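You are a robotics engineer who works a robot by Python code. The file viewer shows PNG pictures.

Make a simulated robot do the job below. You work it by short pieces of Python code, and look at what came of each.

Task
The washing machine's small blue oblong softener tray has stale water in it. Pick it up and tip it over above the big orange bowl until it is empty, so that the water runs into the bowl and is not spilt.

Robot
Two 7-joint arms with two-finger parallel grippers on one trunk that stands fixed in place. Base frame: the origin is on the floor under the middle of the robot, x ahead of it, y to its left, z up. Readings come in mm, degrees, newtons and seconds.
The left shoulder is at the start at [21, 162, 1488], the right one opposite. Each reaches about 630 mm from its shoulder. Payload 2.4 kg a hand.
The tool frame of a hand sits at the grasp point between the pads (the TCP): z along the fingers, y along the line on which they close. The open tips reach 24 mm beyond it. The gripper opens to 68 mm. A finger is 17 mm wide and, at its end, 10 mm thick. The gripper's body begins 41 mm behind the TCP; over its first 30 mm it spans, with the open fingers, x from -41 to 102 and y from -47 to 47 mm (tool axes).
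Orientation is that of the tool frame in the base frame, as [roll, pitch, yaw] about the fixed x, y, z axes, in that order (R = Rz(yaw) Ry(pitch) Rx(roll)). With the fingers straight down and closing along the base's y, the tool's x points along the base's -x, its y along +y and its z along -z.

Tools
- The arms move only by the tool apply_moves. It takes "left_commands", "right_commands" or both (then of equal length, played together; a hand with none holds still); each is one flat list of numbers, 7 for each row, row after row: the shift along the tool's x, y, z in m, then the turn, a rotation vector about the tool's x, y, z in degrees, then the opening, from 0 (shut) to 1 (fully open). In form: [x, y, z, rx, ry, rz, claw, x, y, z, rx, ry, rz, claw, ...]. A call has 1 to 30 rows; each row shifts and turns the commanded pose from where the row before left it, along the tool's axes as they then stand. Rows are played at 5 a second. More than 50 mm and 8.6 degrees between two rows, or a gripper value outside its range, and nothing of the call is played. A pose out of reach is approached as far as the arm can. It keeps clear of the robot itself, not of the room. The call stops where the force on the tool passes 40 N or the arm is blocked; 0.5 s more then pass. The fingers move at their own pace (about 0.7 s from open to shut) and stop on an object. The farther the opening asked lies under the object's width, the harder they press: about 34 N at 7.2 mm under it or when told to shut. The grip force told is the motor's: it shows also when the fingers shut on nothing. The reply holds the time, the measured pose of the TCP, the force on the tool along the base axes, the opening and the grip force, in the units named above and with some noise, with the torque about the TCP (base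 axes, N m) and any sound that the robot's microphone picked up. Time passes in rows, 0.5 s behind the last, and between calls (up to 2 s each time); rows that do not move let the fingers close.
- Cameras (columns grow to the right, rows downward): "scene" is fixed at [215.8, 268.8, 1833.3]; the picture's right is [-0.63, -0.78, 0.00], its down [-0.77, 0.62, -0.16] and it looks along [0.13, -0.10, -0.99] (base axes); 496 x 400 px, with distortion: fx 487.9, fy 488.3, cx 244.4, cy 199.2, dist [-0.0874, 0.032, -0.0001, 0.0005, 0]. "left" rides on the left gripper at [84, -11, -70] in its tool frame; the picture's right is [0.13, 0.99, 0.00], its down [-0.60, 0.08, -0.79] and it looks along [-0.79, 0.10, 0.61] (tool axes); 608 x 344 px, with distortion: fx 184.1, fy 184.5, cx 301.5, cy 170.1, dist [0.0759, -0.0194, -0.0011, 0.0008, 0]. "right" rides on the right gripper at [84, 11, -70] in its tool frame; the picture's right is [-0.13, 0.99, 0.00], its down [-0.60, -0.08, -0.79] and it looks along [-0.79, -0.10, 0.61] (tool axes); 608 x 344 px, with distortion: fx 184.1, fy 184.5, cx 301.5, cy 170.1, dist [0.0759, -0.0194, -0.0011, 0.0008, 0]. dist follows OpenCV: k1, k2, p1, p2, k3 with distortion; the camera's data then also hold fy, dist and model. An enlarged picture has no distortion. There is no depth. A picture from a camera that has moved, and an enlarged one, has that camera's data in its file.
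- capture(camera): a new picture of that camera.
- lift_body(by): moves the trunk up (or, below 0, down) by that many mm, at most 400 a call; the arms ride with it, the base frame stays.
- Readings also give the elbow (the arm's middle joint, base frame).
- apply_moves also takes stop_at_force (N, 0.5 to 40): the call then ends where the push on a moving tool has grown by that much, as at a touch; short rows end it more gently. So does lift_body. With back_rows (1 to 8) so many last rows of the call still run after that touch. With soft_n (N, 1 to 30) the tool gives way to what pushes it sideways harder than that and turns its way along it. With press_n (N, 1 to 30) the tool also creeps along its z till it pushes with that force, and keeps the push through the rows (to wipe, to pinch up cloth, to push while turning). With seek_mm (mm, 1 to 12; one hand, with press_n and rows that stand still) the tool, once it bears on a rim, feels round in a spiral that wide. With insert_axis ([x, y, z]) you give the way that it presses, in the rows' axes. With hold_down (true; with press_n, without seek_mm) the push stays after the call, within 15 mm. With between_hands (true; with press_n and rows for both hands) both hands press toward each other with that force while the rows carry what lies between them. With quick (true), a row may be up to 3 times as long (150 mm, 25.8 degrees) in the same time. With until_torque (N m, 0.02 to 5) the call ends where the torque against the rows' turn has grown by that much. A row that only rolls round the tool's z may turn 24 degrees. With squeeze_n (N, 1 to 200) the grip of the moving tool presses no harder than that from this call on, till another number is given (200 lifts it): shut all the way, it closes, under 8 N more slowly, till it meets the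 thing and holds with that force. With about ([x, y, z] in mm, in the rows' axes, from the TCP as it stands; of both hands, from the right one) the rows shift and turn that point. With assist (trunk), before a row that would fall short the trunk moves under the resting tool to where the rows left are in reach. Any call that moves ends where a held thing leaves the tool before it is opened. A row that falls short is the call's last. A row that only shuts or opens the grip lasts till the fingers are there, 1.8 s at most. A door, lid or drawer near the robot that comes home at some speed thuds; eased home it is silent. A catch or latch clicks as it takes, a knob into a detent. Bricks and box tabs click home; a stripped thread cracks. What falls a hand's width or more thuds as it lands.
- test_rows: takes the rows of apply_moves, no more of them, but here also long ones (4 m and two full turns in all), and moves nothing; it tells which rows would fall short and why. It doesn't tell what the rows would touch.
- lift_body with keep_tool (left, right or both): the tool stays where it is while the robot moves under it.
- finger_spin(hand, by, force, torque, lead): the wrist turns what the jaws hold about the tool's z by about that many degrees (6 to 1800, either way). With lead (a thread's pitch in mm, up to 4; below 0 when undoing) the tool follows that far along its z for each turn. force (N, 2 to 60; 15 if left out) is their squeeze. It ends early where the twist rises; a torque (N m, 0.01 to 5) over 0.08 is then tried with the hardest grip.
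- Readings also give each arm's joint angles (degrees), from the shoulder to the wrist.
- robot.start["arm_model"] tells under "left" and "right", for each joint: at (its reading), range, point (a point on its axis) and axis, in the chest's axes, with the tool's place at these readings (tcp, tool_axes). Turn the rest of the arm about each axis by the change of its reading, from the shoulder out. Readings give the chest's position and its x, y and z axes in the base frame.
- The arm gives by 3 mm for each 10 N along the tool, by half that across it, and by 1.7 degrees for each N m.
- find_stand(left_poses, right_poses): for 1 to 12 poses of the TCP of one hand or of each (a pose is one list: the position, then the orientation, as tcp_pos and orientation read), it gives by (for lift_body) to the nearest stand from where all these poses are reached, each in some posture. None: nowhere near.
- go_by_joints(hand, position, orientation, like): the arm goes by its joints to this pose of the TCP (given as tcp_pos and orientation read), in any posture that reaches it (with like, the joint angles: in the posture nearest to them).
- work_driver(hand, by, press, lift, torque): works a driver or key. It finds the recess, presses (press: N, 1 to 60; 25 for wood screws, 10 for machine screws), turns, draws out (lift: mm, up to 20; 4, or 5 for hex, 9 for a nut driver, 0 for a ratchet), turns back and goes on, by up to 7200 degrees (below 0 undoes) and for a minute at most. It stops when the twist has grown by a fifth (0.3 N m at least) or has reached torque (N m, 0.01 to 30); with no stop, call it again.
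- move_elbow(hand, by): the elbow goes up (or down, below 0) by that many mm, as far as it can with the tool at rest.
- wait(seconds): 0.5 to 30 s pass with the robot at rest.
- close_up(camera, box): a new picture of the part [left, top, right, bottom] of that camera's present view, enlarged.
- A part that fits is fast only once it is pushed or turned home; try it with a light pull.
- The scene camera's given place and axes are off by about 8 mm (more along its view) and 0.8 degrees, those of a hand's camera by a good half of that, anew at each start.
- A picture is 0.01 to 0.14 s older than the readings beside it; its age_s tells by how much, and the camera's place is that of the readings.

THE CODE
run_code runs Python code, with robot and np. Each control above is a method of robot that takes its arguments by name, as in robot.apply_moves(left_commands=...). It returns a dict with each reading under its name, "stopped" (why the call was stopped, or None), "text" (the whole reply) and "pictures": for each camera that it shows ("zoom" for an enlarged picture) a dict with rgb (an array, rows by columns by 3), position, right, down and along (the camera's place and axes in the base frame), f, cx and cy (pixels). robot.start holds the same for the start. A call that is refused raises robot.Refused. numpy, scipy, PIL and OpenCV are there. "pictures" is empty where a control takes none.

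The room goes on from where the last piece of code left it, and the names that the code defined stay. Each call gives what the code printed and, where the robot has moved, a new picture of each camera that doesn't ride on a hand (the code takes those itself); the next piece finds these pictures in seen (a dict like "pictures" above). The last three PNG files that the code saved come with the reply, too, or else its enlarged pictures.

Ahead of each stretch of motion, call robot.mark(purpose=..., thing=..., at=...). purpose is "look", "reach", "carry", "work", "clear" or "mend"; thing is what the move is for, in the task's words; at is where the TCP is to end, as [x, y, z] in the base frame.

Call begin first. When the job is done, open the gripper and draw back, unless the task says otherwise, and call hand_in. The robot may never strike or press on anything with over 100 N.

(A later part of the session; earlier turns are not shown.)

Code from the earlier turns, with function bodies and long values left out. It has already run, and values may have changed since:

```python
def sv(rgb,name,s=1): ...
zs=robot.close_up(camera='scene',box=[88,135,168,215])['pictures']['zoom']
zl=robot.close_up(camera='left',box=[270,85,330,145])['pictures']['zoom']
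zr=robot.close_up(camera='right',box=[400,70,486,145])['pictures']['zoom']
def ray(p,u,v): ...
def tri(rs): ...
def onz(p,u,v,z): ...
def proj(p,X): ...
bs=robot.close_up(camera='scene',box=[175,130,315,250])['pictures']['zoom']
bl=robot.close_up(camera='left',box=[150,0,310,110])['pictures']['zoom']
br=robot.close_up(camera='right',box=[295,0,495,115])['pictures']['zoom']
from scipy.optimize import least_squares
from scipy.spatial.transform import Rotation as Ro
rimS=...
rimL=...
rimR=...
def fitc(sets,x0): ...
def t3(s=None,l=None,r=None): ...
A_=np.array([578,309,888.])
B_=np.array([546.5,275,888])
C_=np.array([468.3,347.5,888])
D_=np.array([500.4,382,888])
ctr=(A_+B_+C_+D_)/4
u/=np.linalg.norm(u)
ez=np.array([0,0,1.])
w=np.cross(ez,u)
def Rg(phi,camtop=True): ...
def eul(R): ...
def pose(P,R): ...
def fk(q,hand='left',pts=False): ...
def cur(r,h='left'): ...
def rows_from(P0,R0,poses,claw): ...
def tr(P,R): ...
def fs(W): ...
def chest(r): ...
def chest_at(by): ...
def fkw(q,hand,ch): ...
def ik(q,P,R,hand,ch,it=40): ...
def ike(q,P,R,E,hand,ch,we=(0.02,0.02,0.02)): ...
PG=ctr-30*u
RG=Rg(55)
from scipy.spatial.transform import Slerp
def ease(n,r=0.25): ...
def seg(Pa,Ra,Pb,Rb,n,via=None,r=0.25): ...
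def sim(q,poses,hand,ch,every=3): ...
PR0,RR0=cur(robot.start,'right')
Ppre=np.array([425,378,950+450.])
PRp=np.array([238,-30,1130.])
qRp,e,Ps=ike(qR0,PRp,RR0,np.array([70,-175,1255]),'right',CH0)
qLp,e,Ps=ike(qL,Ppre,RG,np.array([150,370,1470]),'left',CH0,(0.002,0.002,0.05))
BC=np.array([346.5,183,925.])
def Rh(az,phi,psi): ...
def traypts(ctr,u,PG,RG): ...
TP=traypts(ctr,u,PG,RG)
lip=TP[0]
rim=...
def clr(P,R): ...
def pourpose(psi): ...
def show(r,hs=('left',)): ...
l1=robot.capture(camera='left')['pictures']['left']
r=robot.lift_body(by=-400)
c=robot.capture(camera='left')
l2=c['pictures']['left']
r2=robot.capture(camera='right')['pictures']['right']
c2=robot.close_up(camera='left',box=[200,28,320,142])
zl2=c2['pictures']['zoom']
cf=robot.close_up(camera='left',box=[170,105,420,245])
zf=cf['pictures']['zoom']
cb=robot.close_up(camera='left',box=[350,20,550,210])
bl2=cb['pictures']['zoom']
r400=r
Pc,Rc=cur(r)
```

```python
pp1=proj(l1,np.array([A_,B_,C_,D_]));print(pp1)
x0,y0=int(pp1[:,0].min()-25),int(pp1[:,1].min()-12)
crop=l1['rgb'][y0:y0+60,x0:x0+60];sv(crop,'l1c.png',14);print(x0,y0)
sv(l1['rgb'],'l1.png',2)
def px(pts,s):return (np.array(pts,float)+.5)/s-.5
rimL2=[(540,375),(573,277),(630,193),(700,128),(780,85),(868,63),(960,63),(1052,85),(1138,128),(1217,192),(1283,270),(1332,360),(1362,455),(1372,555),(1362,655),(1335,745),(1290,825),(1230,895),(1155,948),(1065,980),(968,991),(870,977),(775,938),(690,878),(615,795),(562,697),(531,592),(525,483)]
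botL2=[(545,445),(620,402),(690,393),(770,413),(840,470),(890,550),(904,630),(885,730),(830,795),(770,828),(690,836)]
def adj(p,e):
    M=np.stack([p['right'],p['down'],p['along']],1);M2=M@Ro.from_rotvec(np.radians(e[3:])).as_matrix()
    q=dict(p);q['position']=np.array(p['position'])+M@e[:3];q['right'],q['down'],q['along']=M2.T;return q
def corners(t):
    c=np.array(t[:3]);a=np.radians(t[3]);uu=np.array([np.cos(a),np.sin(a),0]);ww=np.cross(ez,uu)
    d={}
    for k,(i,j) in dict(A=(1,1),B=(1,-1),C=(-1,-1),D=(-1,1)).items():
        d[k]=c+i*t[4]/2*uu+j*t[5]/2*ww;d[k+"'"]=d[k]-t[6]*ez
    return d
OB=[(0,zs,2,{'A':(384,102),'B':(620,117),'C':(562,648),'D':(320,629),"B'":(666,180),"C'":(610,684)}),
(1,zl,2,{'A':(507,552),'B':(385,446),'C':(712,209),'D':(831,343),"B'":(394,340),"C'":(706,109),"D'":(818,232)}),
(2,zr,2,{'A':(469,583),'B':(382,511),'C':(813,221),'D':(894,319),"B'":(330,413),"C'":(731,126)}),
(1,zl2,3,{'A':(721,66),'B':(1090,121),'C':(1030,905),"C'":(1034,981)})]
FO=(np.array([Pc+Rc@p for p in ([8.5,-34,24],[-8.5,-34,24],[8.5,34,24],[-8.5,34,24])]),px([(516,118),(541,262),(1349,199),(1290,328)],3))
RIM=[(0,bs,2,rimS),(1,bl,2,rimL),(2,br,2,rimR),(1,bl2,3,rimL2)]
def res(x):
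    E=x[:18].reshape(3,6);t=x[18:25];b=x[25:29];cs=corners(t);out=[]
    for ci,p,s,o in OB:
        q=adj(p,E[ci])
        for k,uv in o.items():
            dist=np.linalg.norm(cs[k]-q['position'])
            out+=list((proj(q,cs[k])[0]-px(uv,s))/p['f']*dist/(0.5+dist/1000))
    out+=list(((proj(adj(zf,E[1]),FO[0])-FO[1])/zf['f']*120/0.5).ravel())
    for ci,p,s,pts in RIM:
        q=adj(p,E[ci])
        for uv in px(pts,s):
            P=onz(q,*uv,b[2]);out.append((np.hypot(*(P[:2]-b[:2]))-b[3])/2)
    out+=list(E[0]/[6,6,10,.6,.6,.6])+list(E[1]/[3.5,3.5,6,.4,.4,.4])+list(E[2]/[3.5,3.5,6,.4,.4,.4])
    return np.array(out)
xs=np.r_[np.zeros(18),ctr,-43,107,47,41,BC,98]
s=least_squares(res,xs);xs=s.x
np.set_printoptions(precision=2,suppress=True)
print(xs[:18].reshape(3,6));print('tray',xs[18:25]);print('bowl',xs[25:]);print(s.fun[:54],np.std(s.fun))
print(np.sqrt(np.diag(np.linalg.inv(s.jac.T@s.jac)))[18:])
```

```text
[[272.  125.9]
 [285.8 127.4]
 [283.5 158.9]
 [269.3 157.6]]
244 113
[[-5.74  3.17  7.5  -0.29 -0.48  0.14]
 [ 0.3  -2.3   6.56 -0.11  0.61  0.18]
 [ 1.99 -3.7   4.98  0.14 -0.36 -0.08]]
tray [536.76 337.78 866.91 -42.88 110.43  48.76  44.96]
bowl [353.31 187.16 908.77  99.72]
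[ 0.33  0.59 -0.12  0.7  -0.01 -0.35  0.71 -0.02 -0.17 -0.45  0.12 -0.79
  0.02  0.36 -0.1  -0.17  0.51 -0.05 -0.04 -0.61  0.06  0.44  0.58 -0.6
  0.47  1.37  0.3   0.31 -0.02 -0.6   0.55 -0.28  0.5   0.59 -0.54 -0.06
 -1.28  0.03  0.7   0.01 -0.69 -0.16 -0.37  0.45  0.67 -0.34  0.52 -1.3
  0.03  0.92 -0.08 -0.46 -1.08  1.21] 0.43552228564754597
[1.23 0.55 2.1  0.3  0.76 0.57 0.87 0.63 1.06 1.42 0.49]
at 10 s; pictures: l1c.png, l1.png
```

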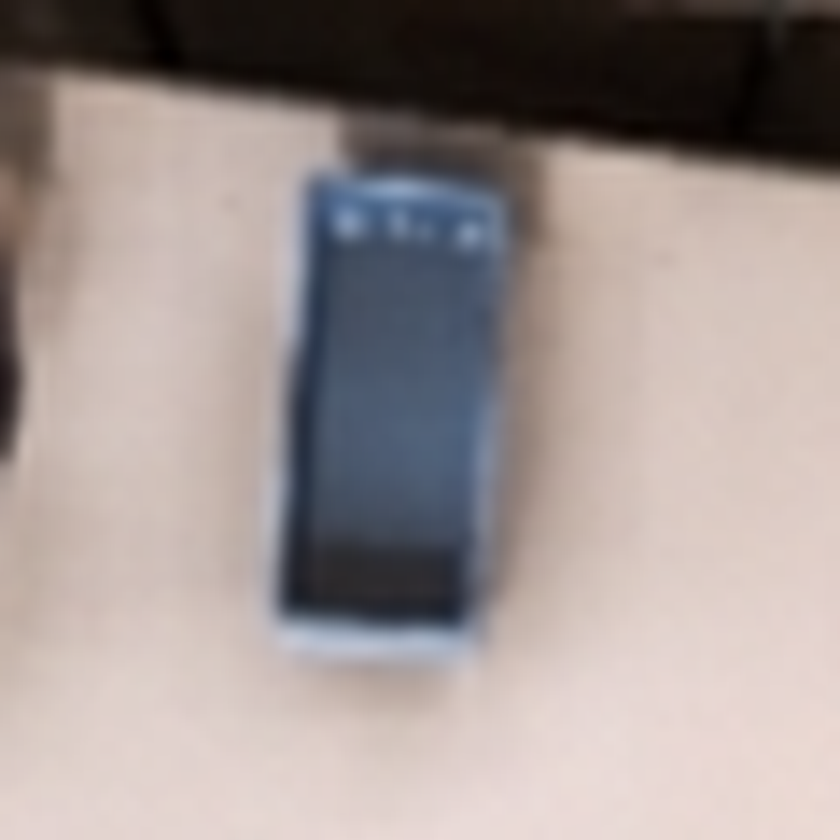

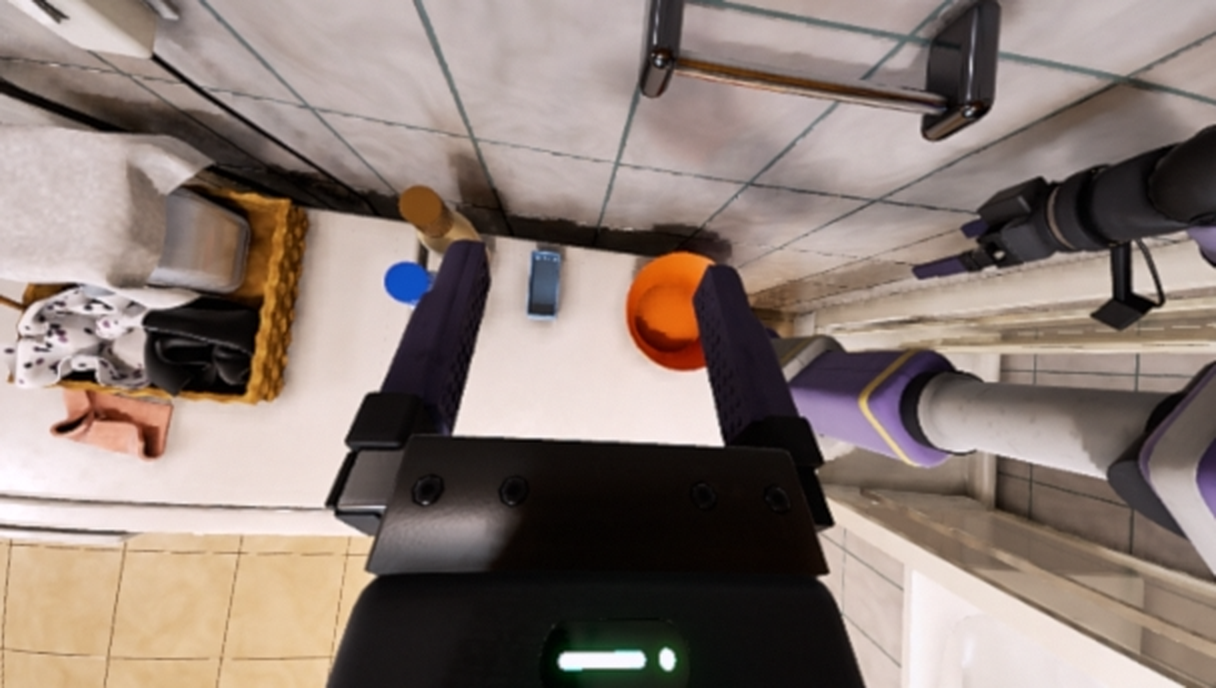

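```python
l1c=dict(l1);l1c['cx']=l1['cx']-244;l1c['cy']=l1['cy']-113
OB.append((1,l1c,14,{'A':(305,168),'B':(510,190),'C':(478,640),'D':(270,622)}))
s=least_squares(res,xs);xs=s.x
print(xs[:18].reshape(3,6));print('tray',xs[18:25]);print('bowl',xs[25:]);print(s.fun[38:62])
def setup():
    global ctr,u,w,PG,RG,BC,TZ,TP,lip,rim
    ctr=xs[18:21].copy();a=np.radians(xs[21]);u=np.array([np.cos(a),np.sin(a),0]);w=np.cross(ez,u);TZ=ctr[2]-xs[24]
    PG=ctr-31*u-16*ez;RG=Rg(55);BC=xs[25:28].copy()
    cs=corners(xs[18:25]);TP=np.array([RG.T@(cs[k]-PG) for k in ['B','A','D','C',"B'","A'","D'","C'"]]);lip=TP[0]
    rim=np.array([BC+[r*np.cos(a),r*np.sin(a),dz] for a in np.linspace(0,2*np.pi,90) for r,dz in ((100,0),(89,-25),(79,-50))])
setup();print(PG,TZ)
def chest_fit(r,h='left'):
    c,Rc=chest(r);T=fkw(r[h+'_joint angles'],h,(c,Rc))[0];return c+np.array(r[h+'_tcp_pos'])-T,Rc
c4=chest_fit(r400);print(c4[0],fkw(r400['left_joint angles'],'left',c4)[2])
ch=(c4[0]+[17,0,-100],Ro.from_rotvec([0,0.07,0]).as_matrix()@c4[1])
def lowest(q,P,R):
    q1,e,Ps=ike(q,P,R,np.array([150,400,700.]),'left',ch,(0.0,0.0,0.01));return q1,round(e,1),Ps[3]
AZ=-76
def pourpose(psi):
    phi=np.interp(psi,[0,30,60,90,120,150],[55,51,50,54,62,72])
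    R=Rh(AZ,phi,psi);a=np.radians(AZ)
    Lp=BC+12*np.array([np.cos(a),np.sin(a),0]);Lp[2]+=np.interp(psi,[0,60,100,150],[70,28,18,24])
    return Lp-R@lip,R
q=np.array(r400['left_joint angles'])
Pp,Rp=pourpose(0)
car=seg(PG,RG,Pp,Rp,18,via=[PG+[-5,0,100],PG+[-40,-20,125]])
for P,R in [(Pc-[0,0,100],RG),(PG,RG)]+car[3::4]+[pourpose(p) for p in (0,30,60,90,120,150)]:
    q,e,Ps=ik(q,P,R,'left',ch);print(P.round(),q.round(),Ps[3].round(),'| lowest',*lowest(q,P,R),clr(P,R))
```

```text
[[-4.79  3.63  3.08 -0.24 -0.45  0.44]
 [ 1.   -2.45  6.05 -0.12  0.33  0.29]
 [ 0.66 -3.97  2.99  0.17 -0.69  0.01]]
tray [539.23 336.49 863.53 -43.12 111.6   49.4   45.35]
bowl [353.09 185.68 906.56 100.42]
[ 1.56 -0.1  -0.25 -0.41 -0.27 -0.73  1.06 -1.55 -0.42  0.81 -0.86  0.78
 -1.11  0.66 -0.28  0.86  0.49 -0.49  0.16  1.5  -0.64 -0.21 -1.41  1.38]
[516.6  357.68 847.53] 818.1819794681064
[  37.42    5.99 1084.05] [[  52.57  104.08 1082.51]
 [  52.6   165.18 1082.46]
 [  67.96  233.15 1065.35]
 [ 127.33  389.3  1036.63]
 [ 188.58  431.62 1048.78]
 [ 325.68  470.67 1095.94]
 [ 358.6   439.84 1064.47]]
[425. 378. 901.] [ 42.  77. -12.  74. 118. -74. 123.] [123. 397. 943.] | lowest [  54.94   39.81   33.21   74.05   63.6  -114.07  124.  ] 0.0 [207.17 329.31 871.8 ] (66, 83, 891)
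[517. 358. 848.] [ 73.  50. -27.  39.  97. -78. 110.] [225. 340. 926.] | lowest [ 71.34  35.6   18.08  38.55  54.33 -92.66 106.65] 0.1 [247.21 311.03 910.33] (122, 91, 837)
[512. 356. 890.] [ 85.  48. -29.  31.  95. -87. 107.] [238. 335. 957.] | lowest [ 82.33  38.28  11.6   30.72  55.67 -97.89 104.61] 0.1 [252.73 317.52 947.87] (112, 93, 880)
[489. 344. 938.] [ 92.  49. -30.  32.  96. -99. 108.] [237. 338. 978.] | lowest [  88.88   39.65    7.57   32.38   59.16 -109.07  105.69] 0.1 [252.93 320.49 969.81] (77, 95, 928)
[443. 316. 960.] [  80.   57.  -24.   58.  107. -103.  119.] [207. 361. 955.] | lowest [  76.23   46.6     0.15   57.88   86.3  -115.    120.7 ] 0.0 [229.94 339.04 937.4 ] (27, 79, 950)
[375. 274. 962.] [ 57.  70. -13.  88. 124. -96. 127.] [149. 389. 941.] | lowest [  56.2    51.13    9.88   87.79  105.88 -115.    136.4 ] 0.0 [192.27 354.24 897.2 ] (27, 58, 952)
[359. 264. 961.] [ 50.  74.  -9.  94. 128. -93. 127.] [133. 394. 945.] | lowest [  52.04   50.91   13.28   93.68  108.69 -115.    139.48] 0.0 [185.31 354.63 888.65] (25, 55, 950)
[389. 259. 962.] [  65.   62.  -15.   86.  115. -102.  102.] [180. 374. 934.] | lowest [  62.57   49.83    1.78   86.11  102.88 -115.    106.08] 0.0 [206.64 348.5  907.29] (23, 50, 942)
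[408. 242. 967.] [  71.   55.  -16.   83.  108. -105.   74.] [206. 357. 932.] | lowest [  68.23   45.76   -2.57   83.4    98.58 -115.     76.88] 0.0 [225.15 335.74 913.66] (34, 55, 946)
[408. 224. 983.] [  71.   51.  -12.   86.  108. -105.   49.] [216. 348. 927.] | lowest [  69.29   41.38    0.66   85.56   98.35 -115.     51.94] 0.0 [236.26 323.54 910.57] (50, 63, 970)
[ 390.  213. 1003.] [  65.   50.   -2.   92.  113. -102.   25.] [210. 348. 912.] | lowest [  65.79   37.19   10.32   92.43  101.6  -115.     29.54] 0.0 [238.33 313.49 895.36] (52, 62, 968)
[ 356.  214. 1013.] [ 53.  47.  14. 102. 118. -99.   1.] [194. 345. 881.] | lowest [  59.27   32.32   23.74  101.93  107.18 -115.      7.5 ] 0.0 [232.87 301.97 869.59] (68, 32, 937)
at 10 s; pictures: none, as the robot has not moved
```

```python
robot.mark(purpose='reach',thing='blue softener tray',at=[425.,378.,896.])
r=robot.lift_body(by=-105)
show(r,('left','right'));r505=r
l3=robot.capture(camera='left')['pictures']['left'];sv(l3['rgb'],'l3.png',2)
cs=corners(xs[18:25]);q3=proj(adj(l3,xs[6:12]),np.array(list(cs.values())))
bx=[int(max(0,q3[:,0].min()-15)),int(max(0,q3[:,1].min()-8)),int(q3[:,0].max()+15),int(q3[:,1].max()+8)]
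zl3=robot.close_up(camera='left',box=bx)['pictures']['zoom'];sv(zl3['rgb'],'zl3.png',3)
for k,v in cs.items():print(k,proj(adj(zl3,xs[6:12]),v)[0]*3+1)
```

```text
stopped None t 12.0
   left tcp_pos [424.5, 377.3, 894.5]
   left orientation [179.6, -55.1, -42.8]
   left wrist_force [-0.4, 0.8, -0.4]
   left torque [0.03, -0.01, 0.02]
   left gripper_width 68.1
   left grip_force 0.0
   left joint angles [39.1, 68.9, 2.3, 74.5, 107.0, -81.5, 126.8]
   left elbow [129.6, 384.8, 916.5]
   right tcp_pos [236.0, -30.4, 626.2]
   right orientation [-179.9, -0.2, -180.0]
   right wrist_force [0.3, 0.3, 0.8]
   right torque [-0.01, -0.02, 0.02]
   right gripper_width 67.9
   right grip_force 0.0
   right joint angles [4.5, 2.8, -36.3, 117.7, -1.6, -111.0, 35.9]
   right elbow [61.4, -157.6, 737.2]
  chest [50.8, 1.5, 981.5] [[0.9814, -0.0004, -0.192], [0.0, 1.0, -0.0024], [0.192, 0.0023, 0.9814]]
A [ 672.22 -685.22]
A' [ 835.9  -126.44]
B [1295.45 -555.89]
B' [1303.43  -44.99]
C [1190.05  758.08]
C' [1224.46  956.28]
D [538.36 679.33]
D' [741.08 903.97]
at 12 s; pictures: scene, l3.png, zl3.png
```

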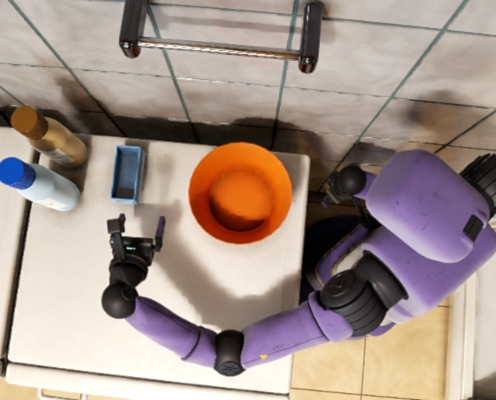

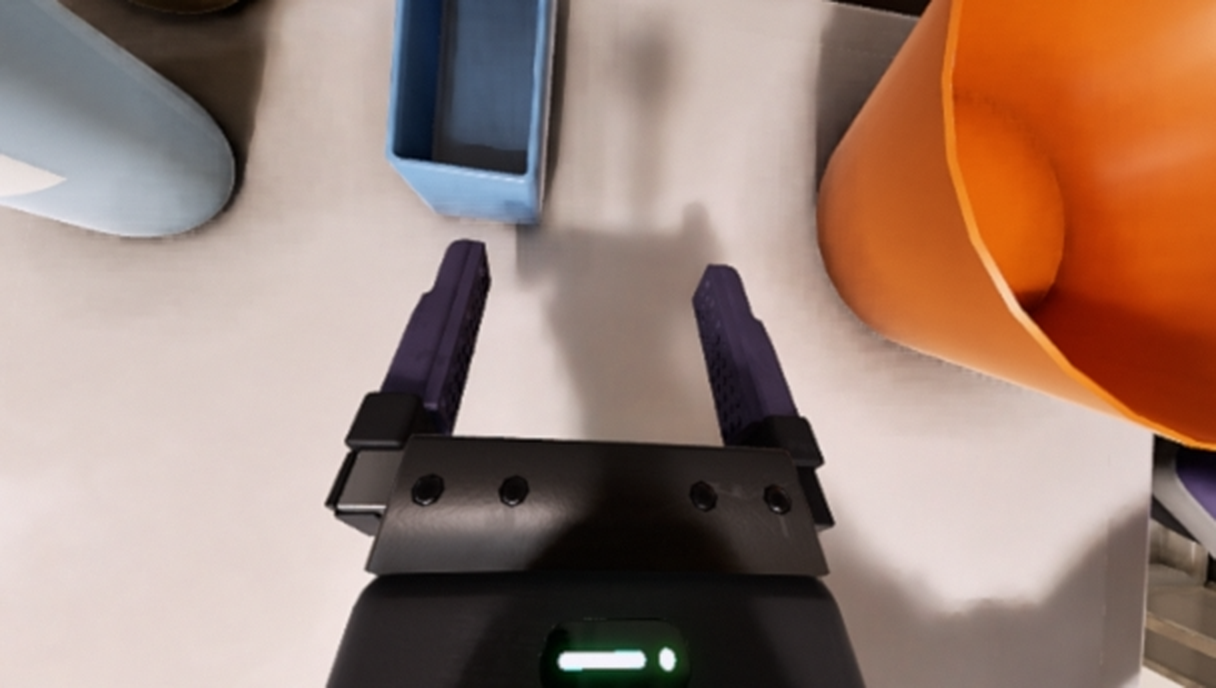

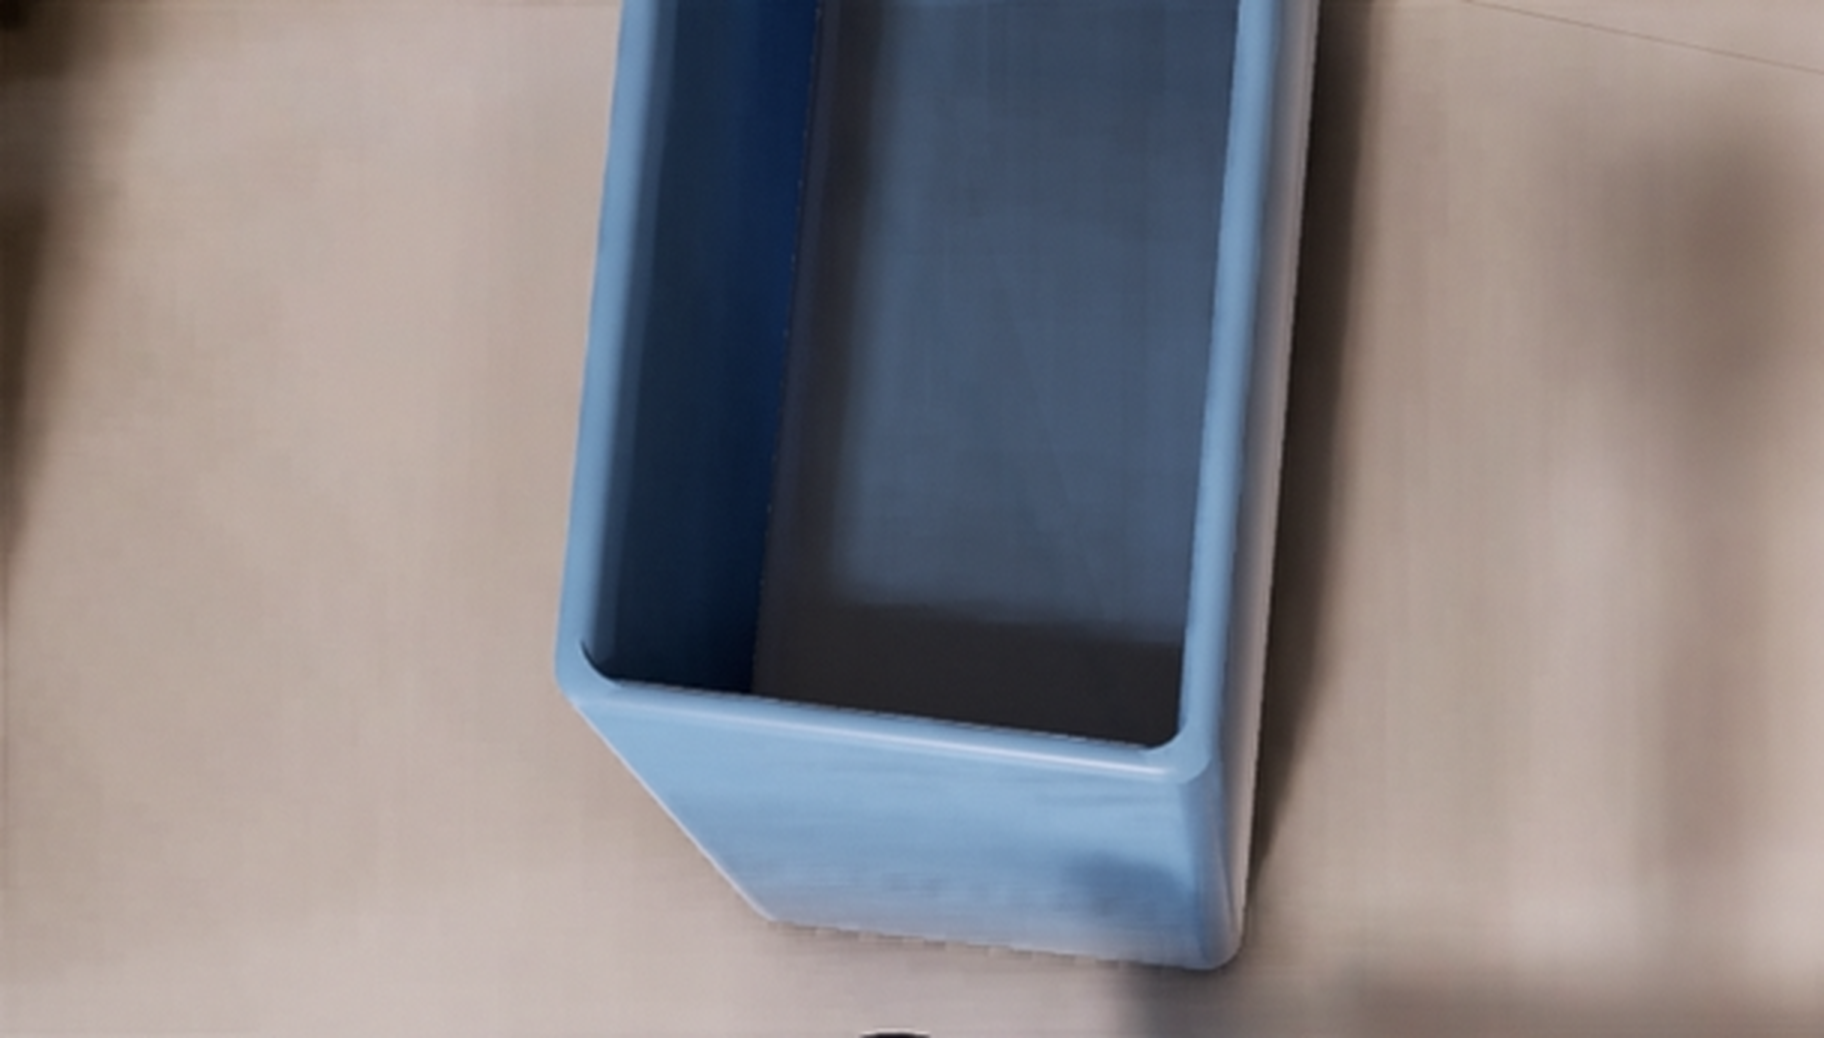

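```python
OB.append((1,zl3,3,{'C':(1211,783),'D':(553,700),"C'":(1238,972),"D'":(763,920)}))
s=least_squares(res,xs);xs=s.x
print(xs[:18].reshape(3,6));print('tray',xs[18:25]);print('bowl',xs[25:]);print(s.fun[38:70])
setup();print(PG,TZ)
Pc3,Rc3=cur(r505)
ap=seg(Pc3,Rc3,PG,RG,11,via=[PG-66*u+50*ez+4*w,PG-55*u+42*ez+2*w,PG-35*RG[:,2]],r=0.35)
FP=np.array([[x,y,z] for x in (-8.5,8.5) for y in (-44,-34,34,44) for z in (24,12,0,-20)]+[[x,y,-41] for x in (-41,-20,-10,0,10) for y in (-20,0,20)])
def boxd(Q):
    d=Q-(ctr-xs[24]/2*ez);l=np.abs(np.stack([d@u,d@w,d[:,2]],1))-xs[22:25]/2
    return np.linalg.norm(np.maximum(l,0),axis=1).min()
for P,R in ap:print(P,round(boxd(P+FP@R.T),1),round((P+FP@R.T)[:,2].min()-TZ,1))
ch=chest_fit(r505);sim(r505['left_joint angles'],ap,'left',ch,5)
print(robot.test_rows(left_commands=rows_from(Pc3,Rc3,ap,1))['text'])
```

```text
[[-4.6   3.94  0.62 -0.19 -0.41  0.22]
 [ 0.85 -2.45  5.25 -0.11  0.39  0.14]
 [-0.09 -2.48  1.09  0.14 -0.68 -0.26]]
tray [539.04 336.5  863.15 -42.65 112.47  49.37  46.12]
bowl [352.97 184.77 906.67 100.74]
[ 2.13  0.7  -0.06 -0.03  0.73  0.17  1.95 -0.57 -0.62  0.76 -1.15  0.48
 -0.88  1.01  0.05  1.46 -1.35 -1.86  0.39 -0.73 -0.9  -1.01 -1.42 -0.54
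  1.28 -0.2   0.75  1.58 -0.94  0.36 -1.68  1.73]
[516.24 357.5  847.15] 817.0336647523554
[428.88 379.91 894.72] 38.3 56.8
[439.89 385.94 894.92] 35.5 57.0
[453.09 391.5  894.03] 30.8 56.1
[465.01 393.65 891.19] 23.1 53.3
[474.73 392.01 886.43] 15.4 48.6
[483.34 387.42 879.93] 9.9 42.1
[491.74 380.65 871.97] 9.0 34.2
[500.44 372.5  863.01] 9.0 25.2
[508.47 364.79 854.77] 9.2 17.0
[514.17 359.41 849.13] 9.3 11.4
[516.24 357.5  847.15] 9.3 9.4
0 [428.88 379.91 894.72] q [ 43.02  68.07  -0.37  71.93 106.09 -82.61 126.11] err 0.0 elbow [139.63 387.07 912.97] b 171
5 [483.34 387.42 879.93] q [ 70.48  55.59 -15.89  45.51  93.59 -86.65 114.92] err 0.0 elbow [204.27 358.54 925.15] b 105
10 [516.24 357.5  847.15] q [ 71.16  48.36 -18.41  41.01  90.5  -80.23 112.77] err 0.0 elbow [225.55 338.52 914.54] b 76
every row is in reach
at 12 s; pictures: scene
```

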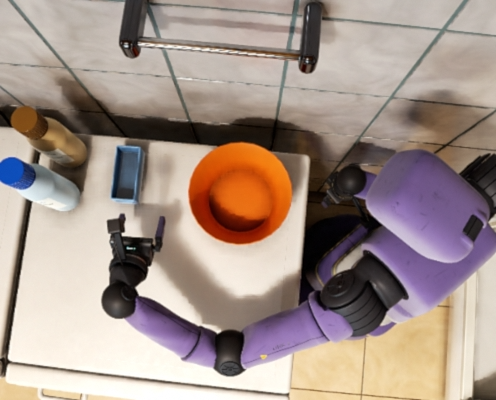

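```python
robot.mark(purpose='reach',thing='blue softener tray',at=[float(v) for v in PG])
r=robot.apply_moves(left_commands=rows_from(Pc3,Rc3,ap,1))
show(r);rG=r
l4=robot.capture(camera='left')['pictures']['left'];sv(l4['rgb'],'l4.png',3)
cs=corners(xs[18:25])
for k,v in cs.items():print(k,proj(adj(l4,xs[6:12]),v)[0]*3+1)
```

```text
stopped None t 14.5
   left tcp_pos [519.1, 359.3, 847.6]
   left orientation [180.0, -54.9, -42.9]
   left wrist_force [-0.4, 0.2, 0.2]
   left torque [0.0, 0.02, -0.01]
   left gripper_width 68.1
   left grip_force 0.1
   left joint angles [73.1, 47.3, -17.8, 37.5, 89.0, -81.0, 110.4]
   left elbow [227.2, 333.8, 921.3]
  chest [50.5, 1.8, 982.9] [[0.9812, -0.0004, -0.193], [0.0, 1.0, -0.0021], [0.193, 0.002, 0.9812]]
A [803.   -66.97]
A' [817.49 142.99]
B [1102.75  -11.99]
B' [1015.51  171.94]
C [1058.15  664.47]
C' [986.01 619.96]
D [752.52 650.64]
D' [784.21 609.41]
at 15 s; pictures: scene, l4.png
```

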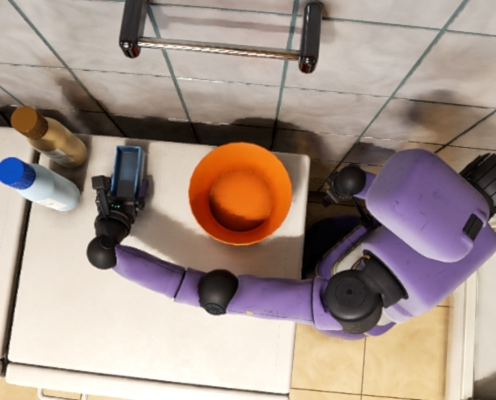

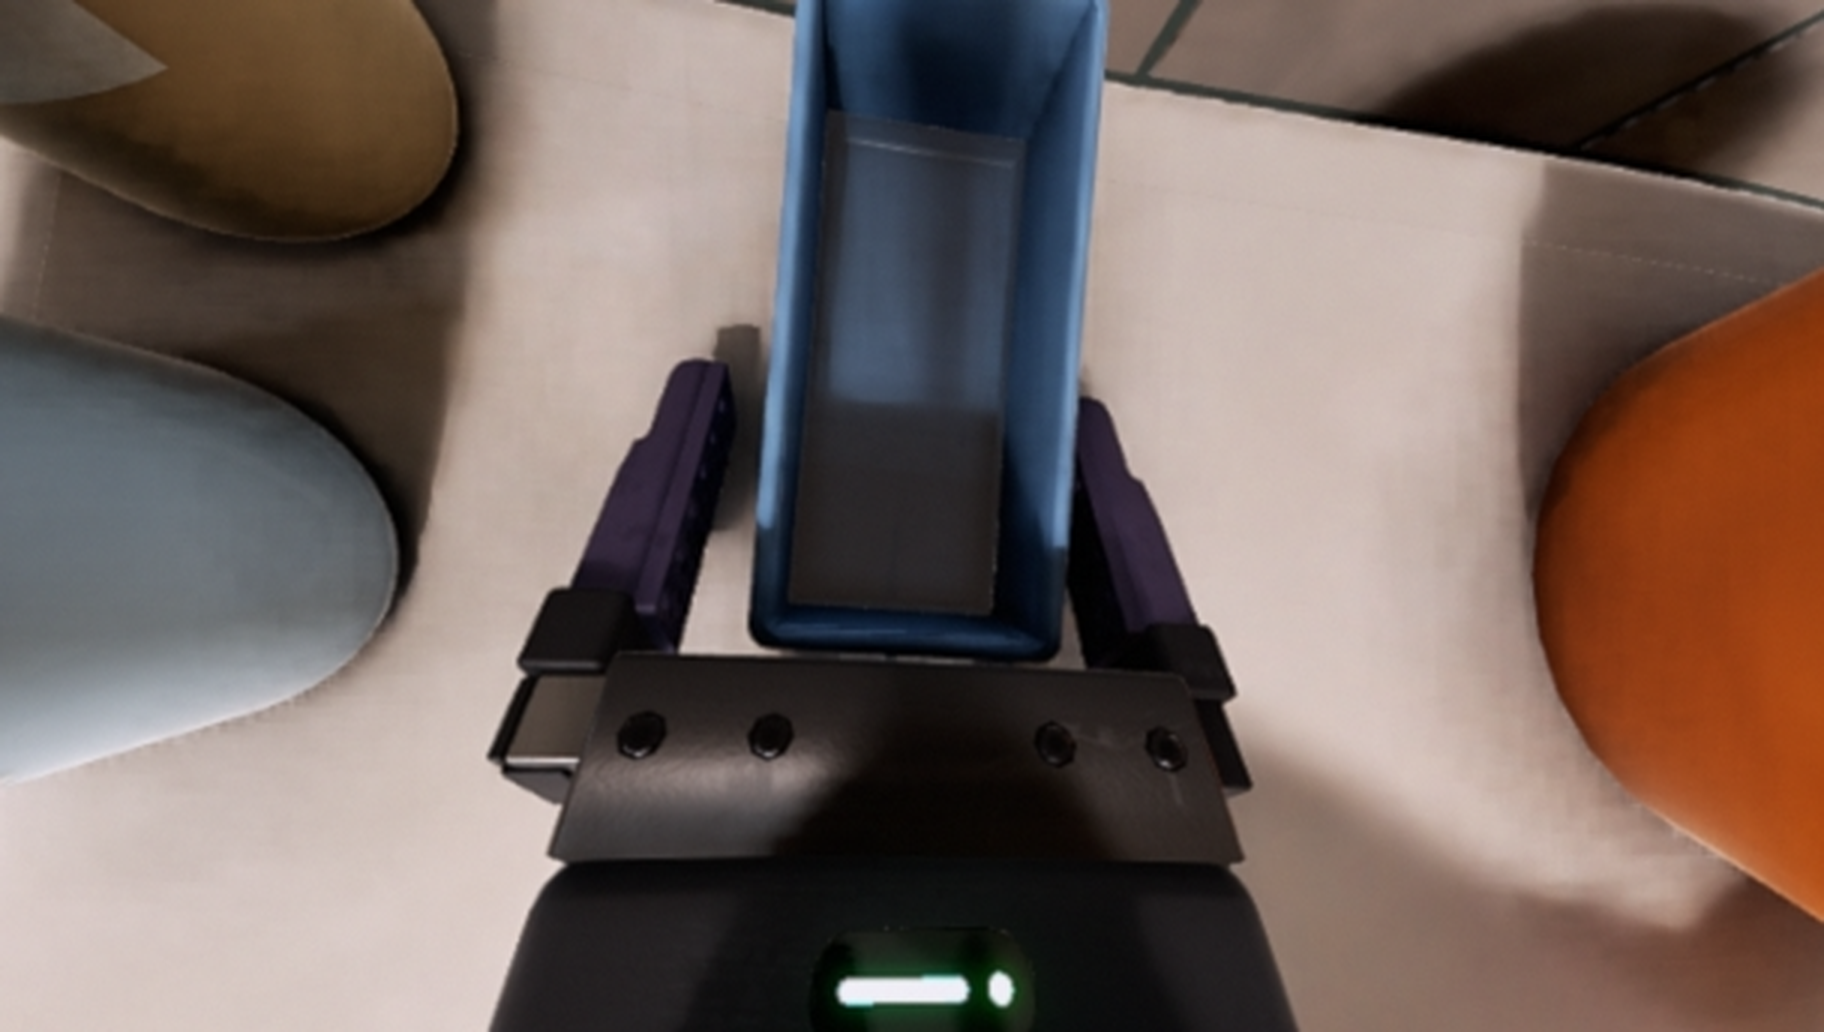

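```python
robot.mark(purpose='reach',thing='blue softener tray',at=[float(v) for v in PG])
r=robot.apply_moves(left_commands=[0,0.003,0,0,0,0,0.88, 0,0,0,0,0,0,0, 0,0,0,0,0,0,0],squeeze_n=25)
show(r);rH=r
l5=robot.capture(camera='left')['pictures']['left'];sv(l5['rgb'],'l5.png',3)
PH,RH=cur(rH)
AZ=-78
def pourpose(psi):
    from scipy.interpolate import PchipInterpolator as PI
    phi=float(PI([0,50,90,120,150],[55,50,54,62,72])(psi))
    R=Rh(AZ,phi,psi);a=np.radians(AZ)
    Lp=BC+10*np.array([np.cos(a),np.sin(a),0]);Lp[2]+=float(PI([0,60,100,150],[72,28,18,24])(psi))
    return Lp-R@lip,R
Pp,Rp=pourpose(0)
def carry(Pa,Ra,Pb,Rb,n):
    ps=seg(Pa,Ra,Pb,Rb,n,via=[Pa+[-4,-2,85],Pa+[-25,-14,125],Pa+[-80,-46,124]],r=0.3)
    sl=Slerp([0,1],Ro.from_matrix([Ra,Rb]));out=[]
    for (P,_),s in zip(ps,ease(n,0.3)):
        t=np.clip((s-0.12)/0.88,0,1);out.append((P,sl(t*t*(2-t)).as_matrix()))
    return out
car=carry(PH,RH,Pp,Rp,20)
ch=chest_fit(rH)
q=sim(rH['left_joint angles'],car,'left',ch);print([clr(*p) for p in car])
print(robot.test_rows(left_commands=rows_from(PH,RH,car,0))['text'])
print(robot.test_rows(left_commands=rows_from(PH,RH,car[1::2]+[pourpose(p) for p in np.linspace(0,150,20)[1:]],0))['text'])
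```

```text
stopped None t 16.2
   left tcp_pos [516.5, 356.9, 847.7]
   left orientation [179.9, -54.9, -42.7]
   left wrist_force [-1.1, 1.1, 0.6]
   left torque [-0.03, 0.02, 0.0]
   left gripper_width 50.9
   left grip_force 20.7
   left joint angles [71.0, 48.0, -17.2, 40.5, 89.5, -80.8, 112.0]
   left elbow [221.3, 335.2, 919.9]
  chest [50.2, 1.9, 982.9] [[0.9813, -0.0003, -0.1927], [-0.0001, 1.0, -0.0022], [0.1927, 0.0021, 0.9813]]
0 [516.36 356.83 850.51] q [ 71.25  48.14 -17.25  40.84  89.45 -81.04 112.67] err 0.0 elbow [227.09 336.66 917.09] b 74
3 [512.9  354.95 885.28] q [ 74.07  49.98 -17.66  45.55  89.   -83.98 118.62] err 0.0 elbow [224.95 341.75 927.28] b 79
6 [500.14 347.7  927.62] q [ 78.56  51.79 -18.03  49.93  89.71 -90.13 123.36] err 0.0 elbow [223.2  346.62 941.55] b 83
9 [476.41 333.93 954.01] q [ 80.32  53.34 -17.2   54.22  93.51 -97.89 124.27] err 0.0 elbow [219.32 350.93 948.2 ] b 89
12 [441.15 313.23 965.62] q [  75.85   56.03  -13.84   63.72  101.24 -104.34  126.02] err 0.0 elbow [207.56 358.54 941.41] b 103
15 [396.03 286.43 966.13] q [  64.79   60.13   -7.32   78.61  112.11 -106.48  129.61] err 0.0 elbow [184.87 369.44 926.25] b 127
18 [363.56 266.96 962.97] q [  54.39   63.29   -0.77   89.85  119.29 -104.92  132.1 ] err 0.0 elbow [164.18 377.19 916.99] b 147
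19 [361.05 265.45 962.67] q [  53.52   63.5    -0.16   90.71  119.78 -104.75  132.29] err 0.0 elbow [162.55 377.72 916.36] b 148
[(121, 90, 840), (118, 90, 849), (114, 91, 861), (110, 89, 875), (108, 88, 891), (106, 89, 905), (99, 87, 918), (93, 85, 928), (85, 84, 937), (71, 83, 944), (57, 82, 949), (43, 80, 953), (32, 77, 956), (31, 73, 957), (35, 69, 957), (30, 66, 956), (30, 63, 955), (28, 60, 954), (26, 59, 953), (26, 59, 953)]
every row is in reach
every row is in reach
at 16 s; pictures: scene, l5.png
```

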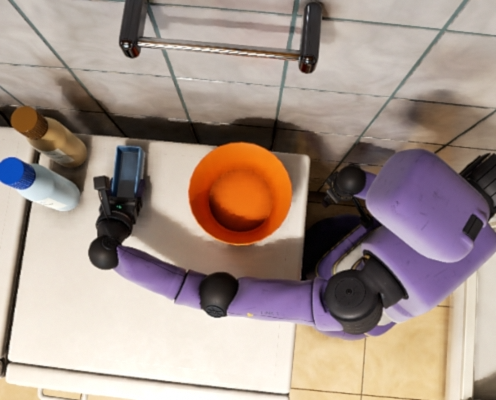

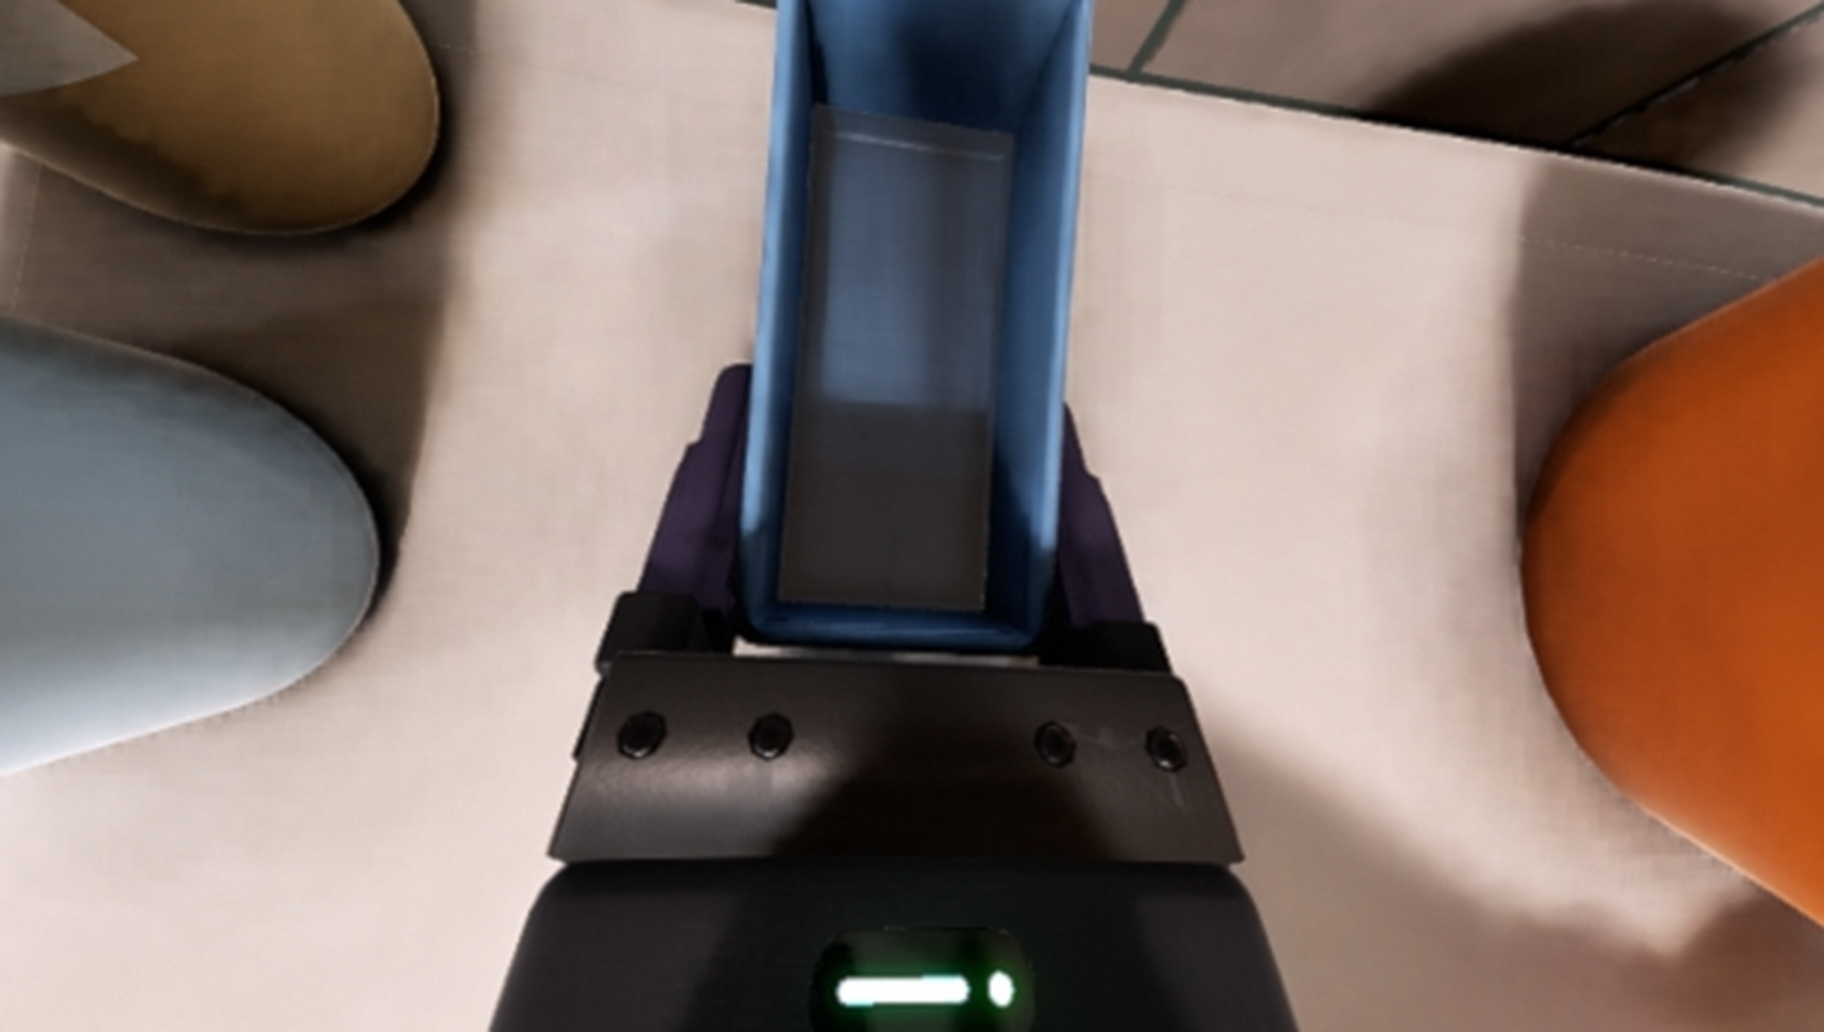

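```python
robot.mark(purpose='carry',thing='blue softener tray',at=[float(v) for v in Pp])
r=robot.apply_moves(left_commands=rows_from(PH,RH,car,0))
show(r);rP=r
l6=robot.capture(camera='left')['pictures']['left'];sv(l6['rgb'],'l6.png',3)
z=robot.close_up(camera='scene',box=[130,120,320,280])['pictures']['zoom'];sv(z['rgb'],'z6.png',2.4)
P,R=cur(r);print('lip',P+R@lip,'bowl',BC,'target',Pp)
print(proj(adj(l6,xs[6:12]),rim[::3][::10])*3+1)
```

```text
stopped None t 21.1
   left tcp_pos [359.4, 264.1, 962.3]
   left orientation [-179.7, -54.9, -77.9]
   left wrist_force [-0.3, -0.3, 0.1]
   left torque [0.01, 0.02, 0.02]
   left gripper_width 50.9
   left grip_force 20.1
   left joint angles [53.0, 68.4, -5.0, 91.9, 123.7, -99.6, 129.8]
   left elbow [143.5, 383.3, 932.1]
  chest [51.6, 1.7, 982.5] [[0.9814, -0.0004, -0.1921], [0.0, 1.0, -0.0022], [0.1921, 0.0021, 0.9814]]
lip [353.9  173.57 978.07] bowl [352.97 184.77 906.67] target [361.05 265.45 962.67]
[[ 630.04  134.78]
 [ 649.    390.72]
 [ 826.42  570.2 ]
 [1060.14  590.63]
 [1240.58  458.55]
 [1294.33  240.54]
 [1201.54   28.83]
 [ 996.2   -86.38]
 [ 763.55  -41.57]]
at 21 s; pictures: scene, l6.png, z6.png
```

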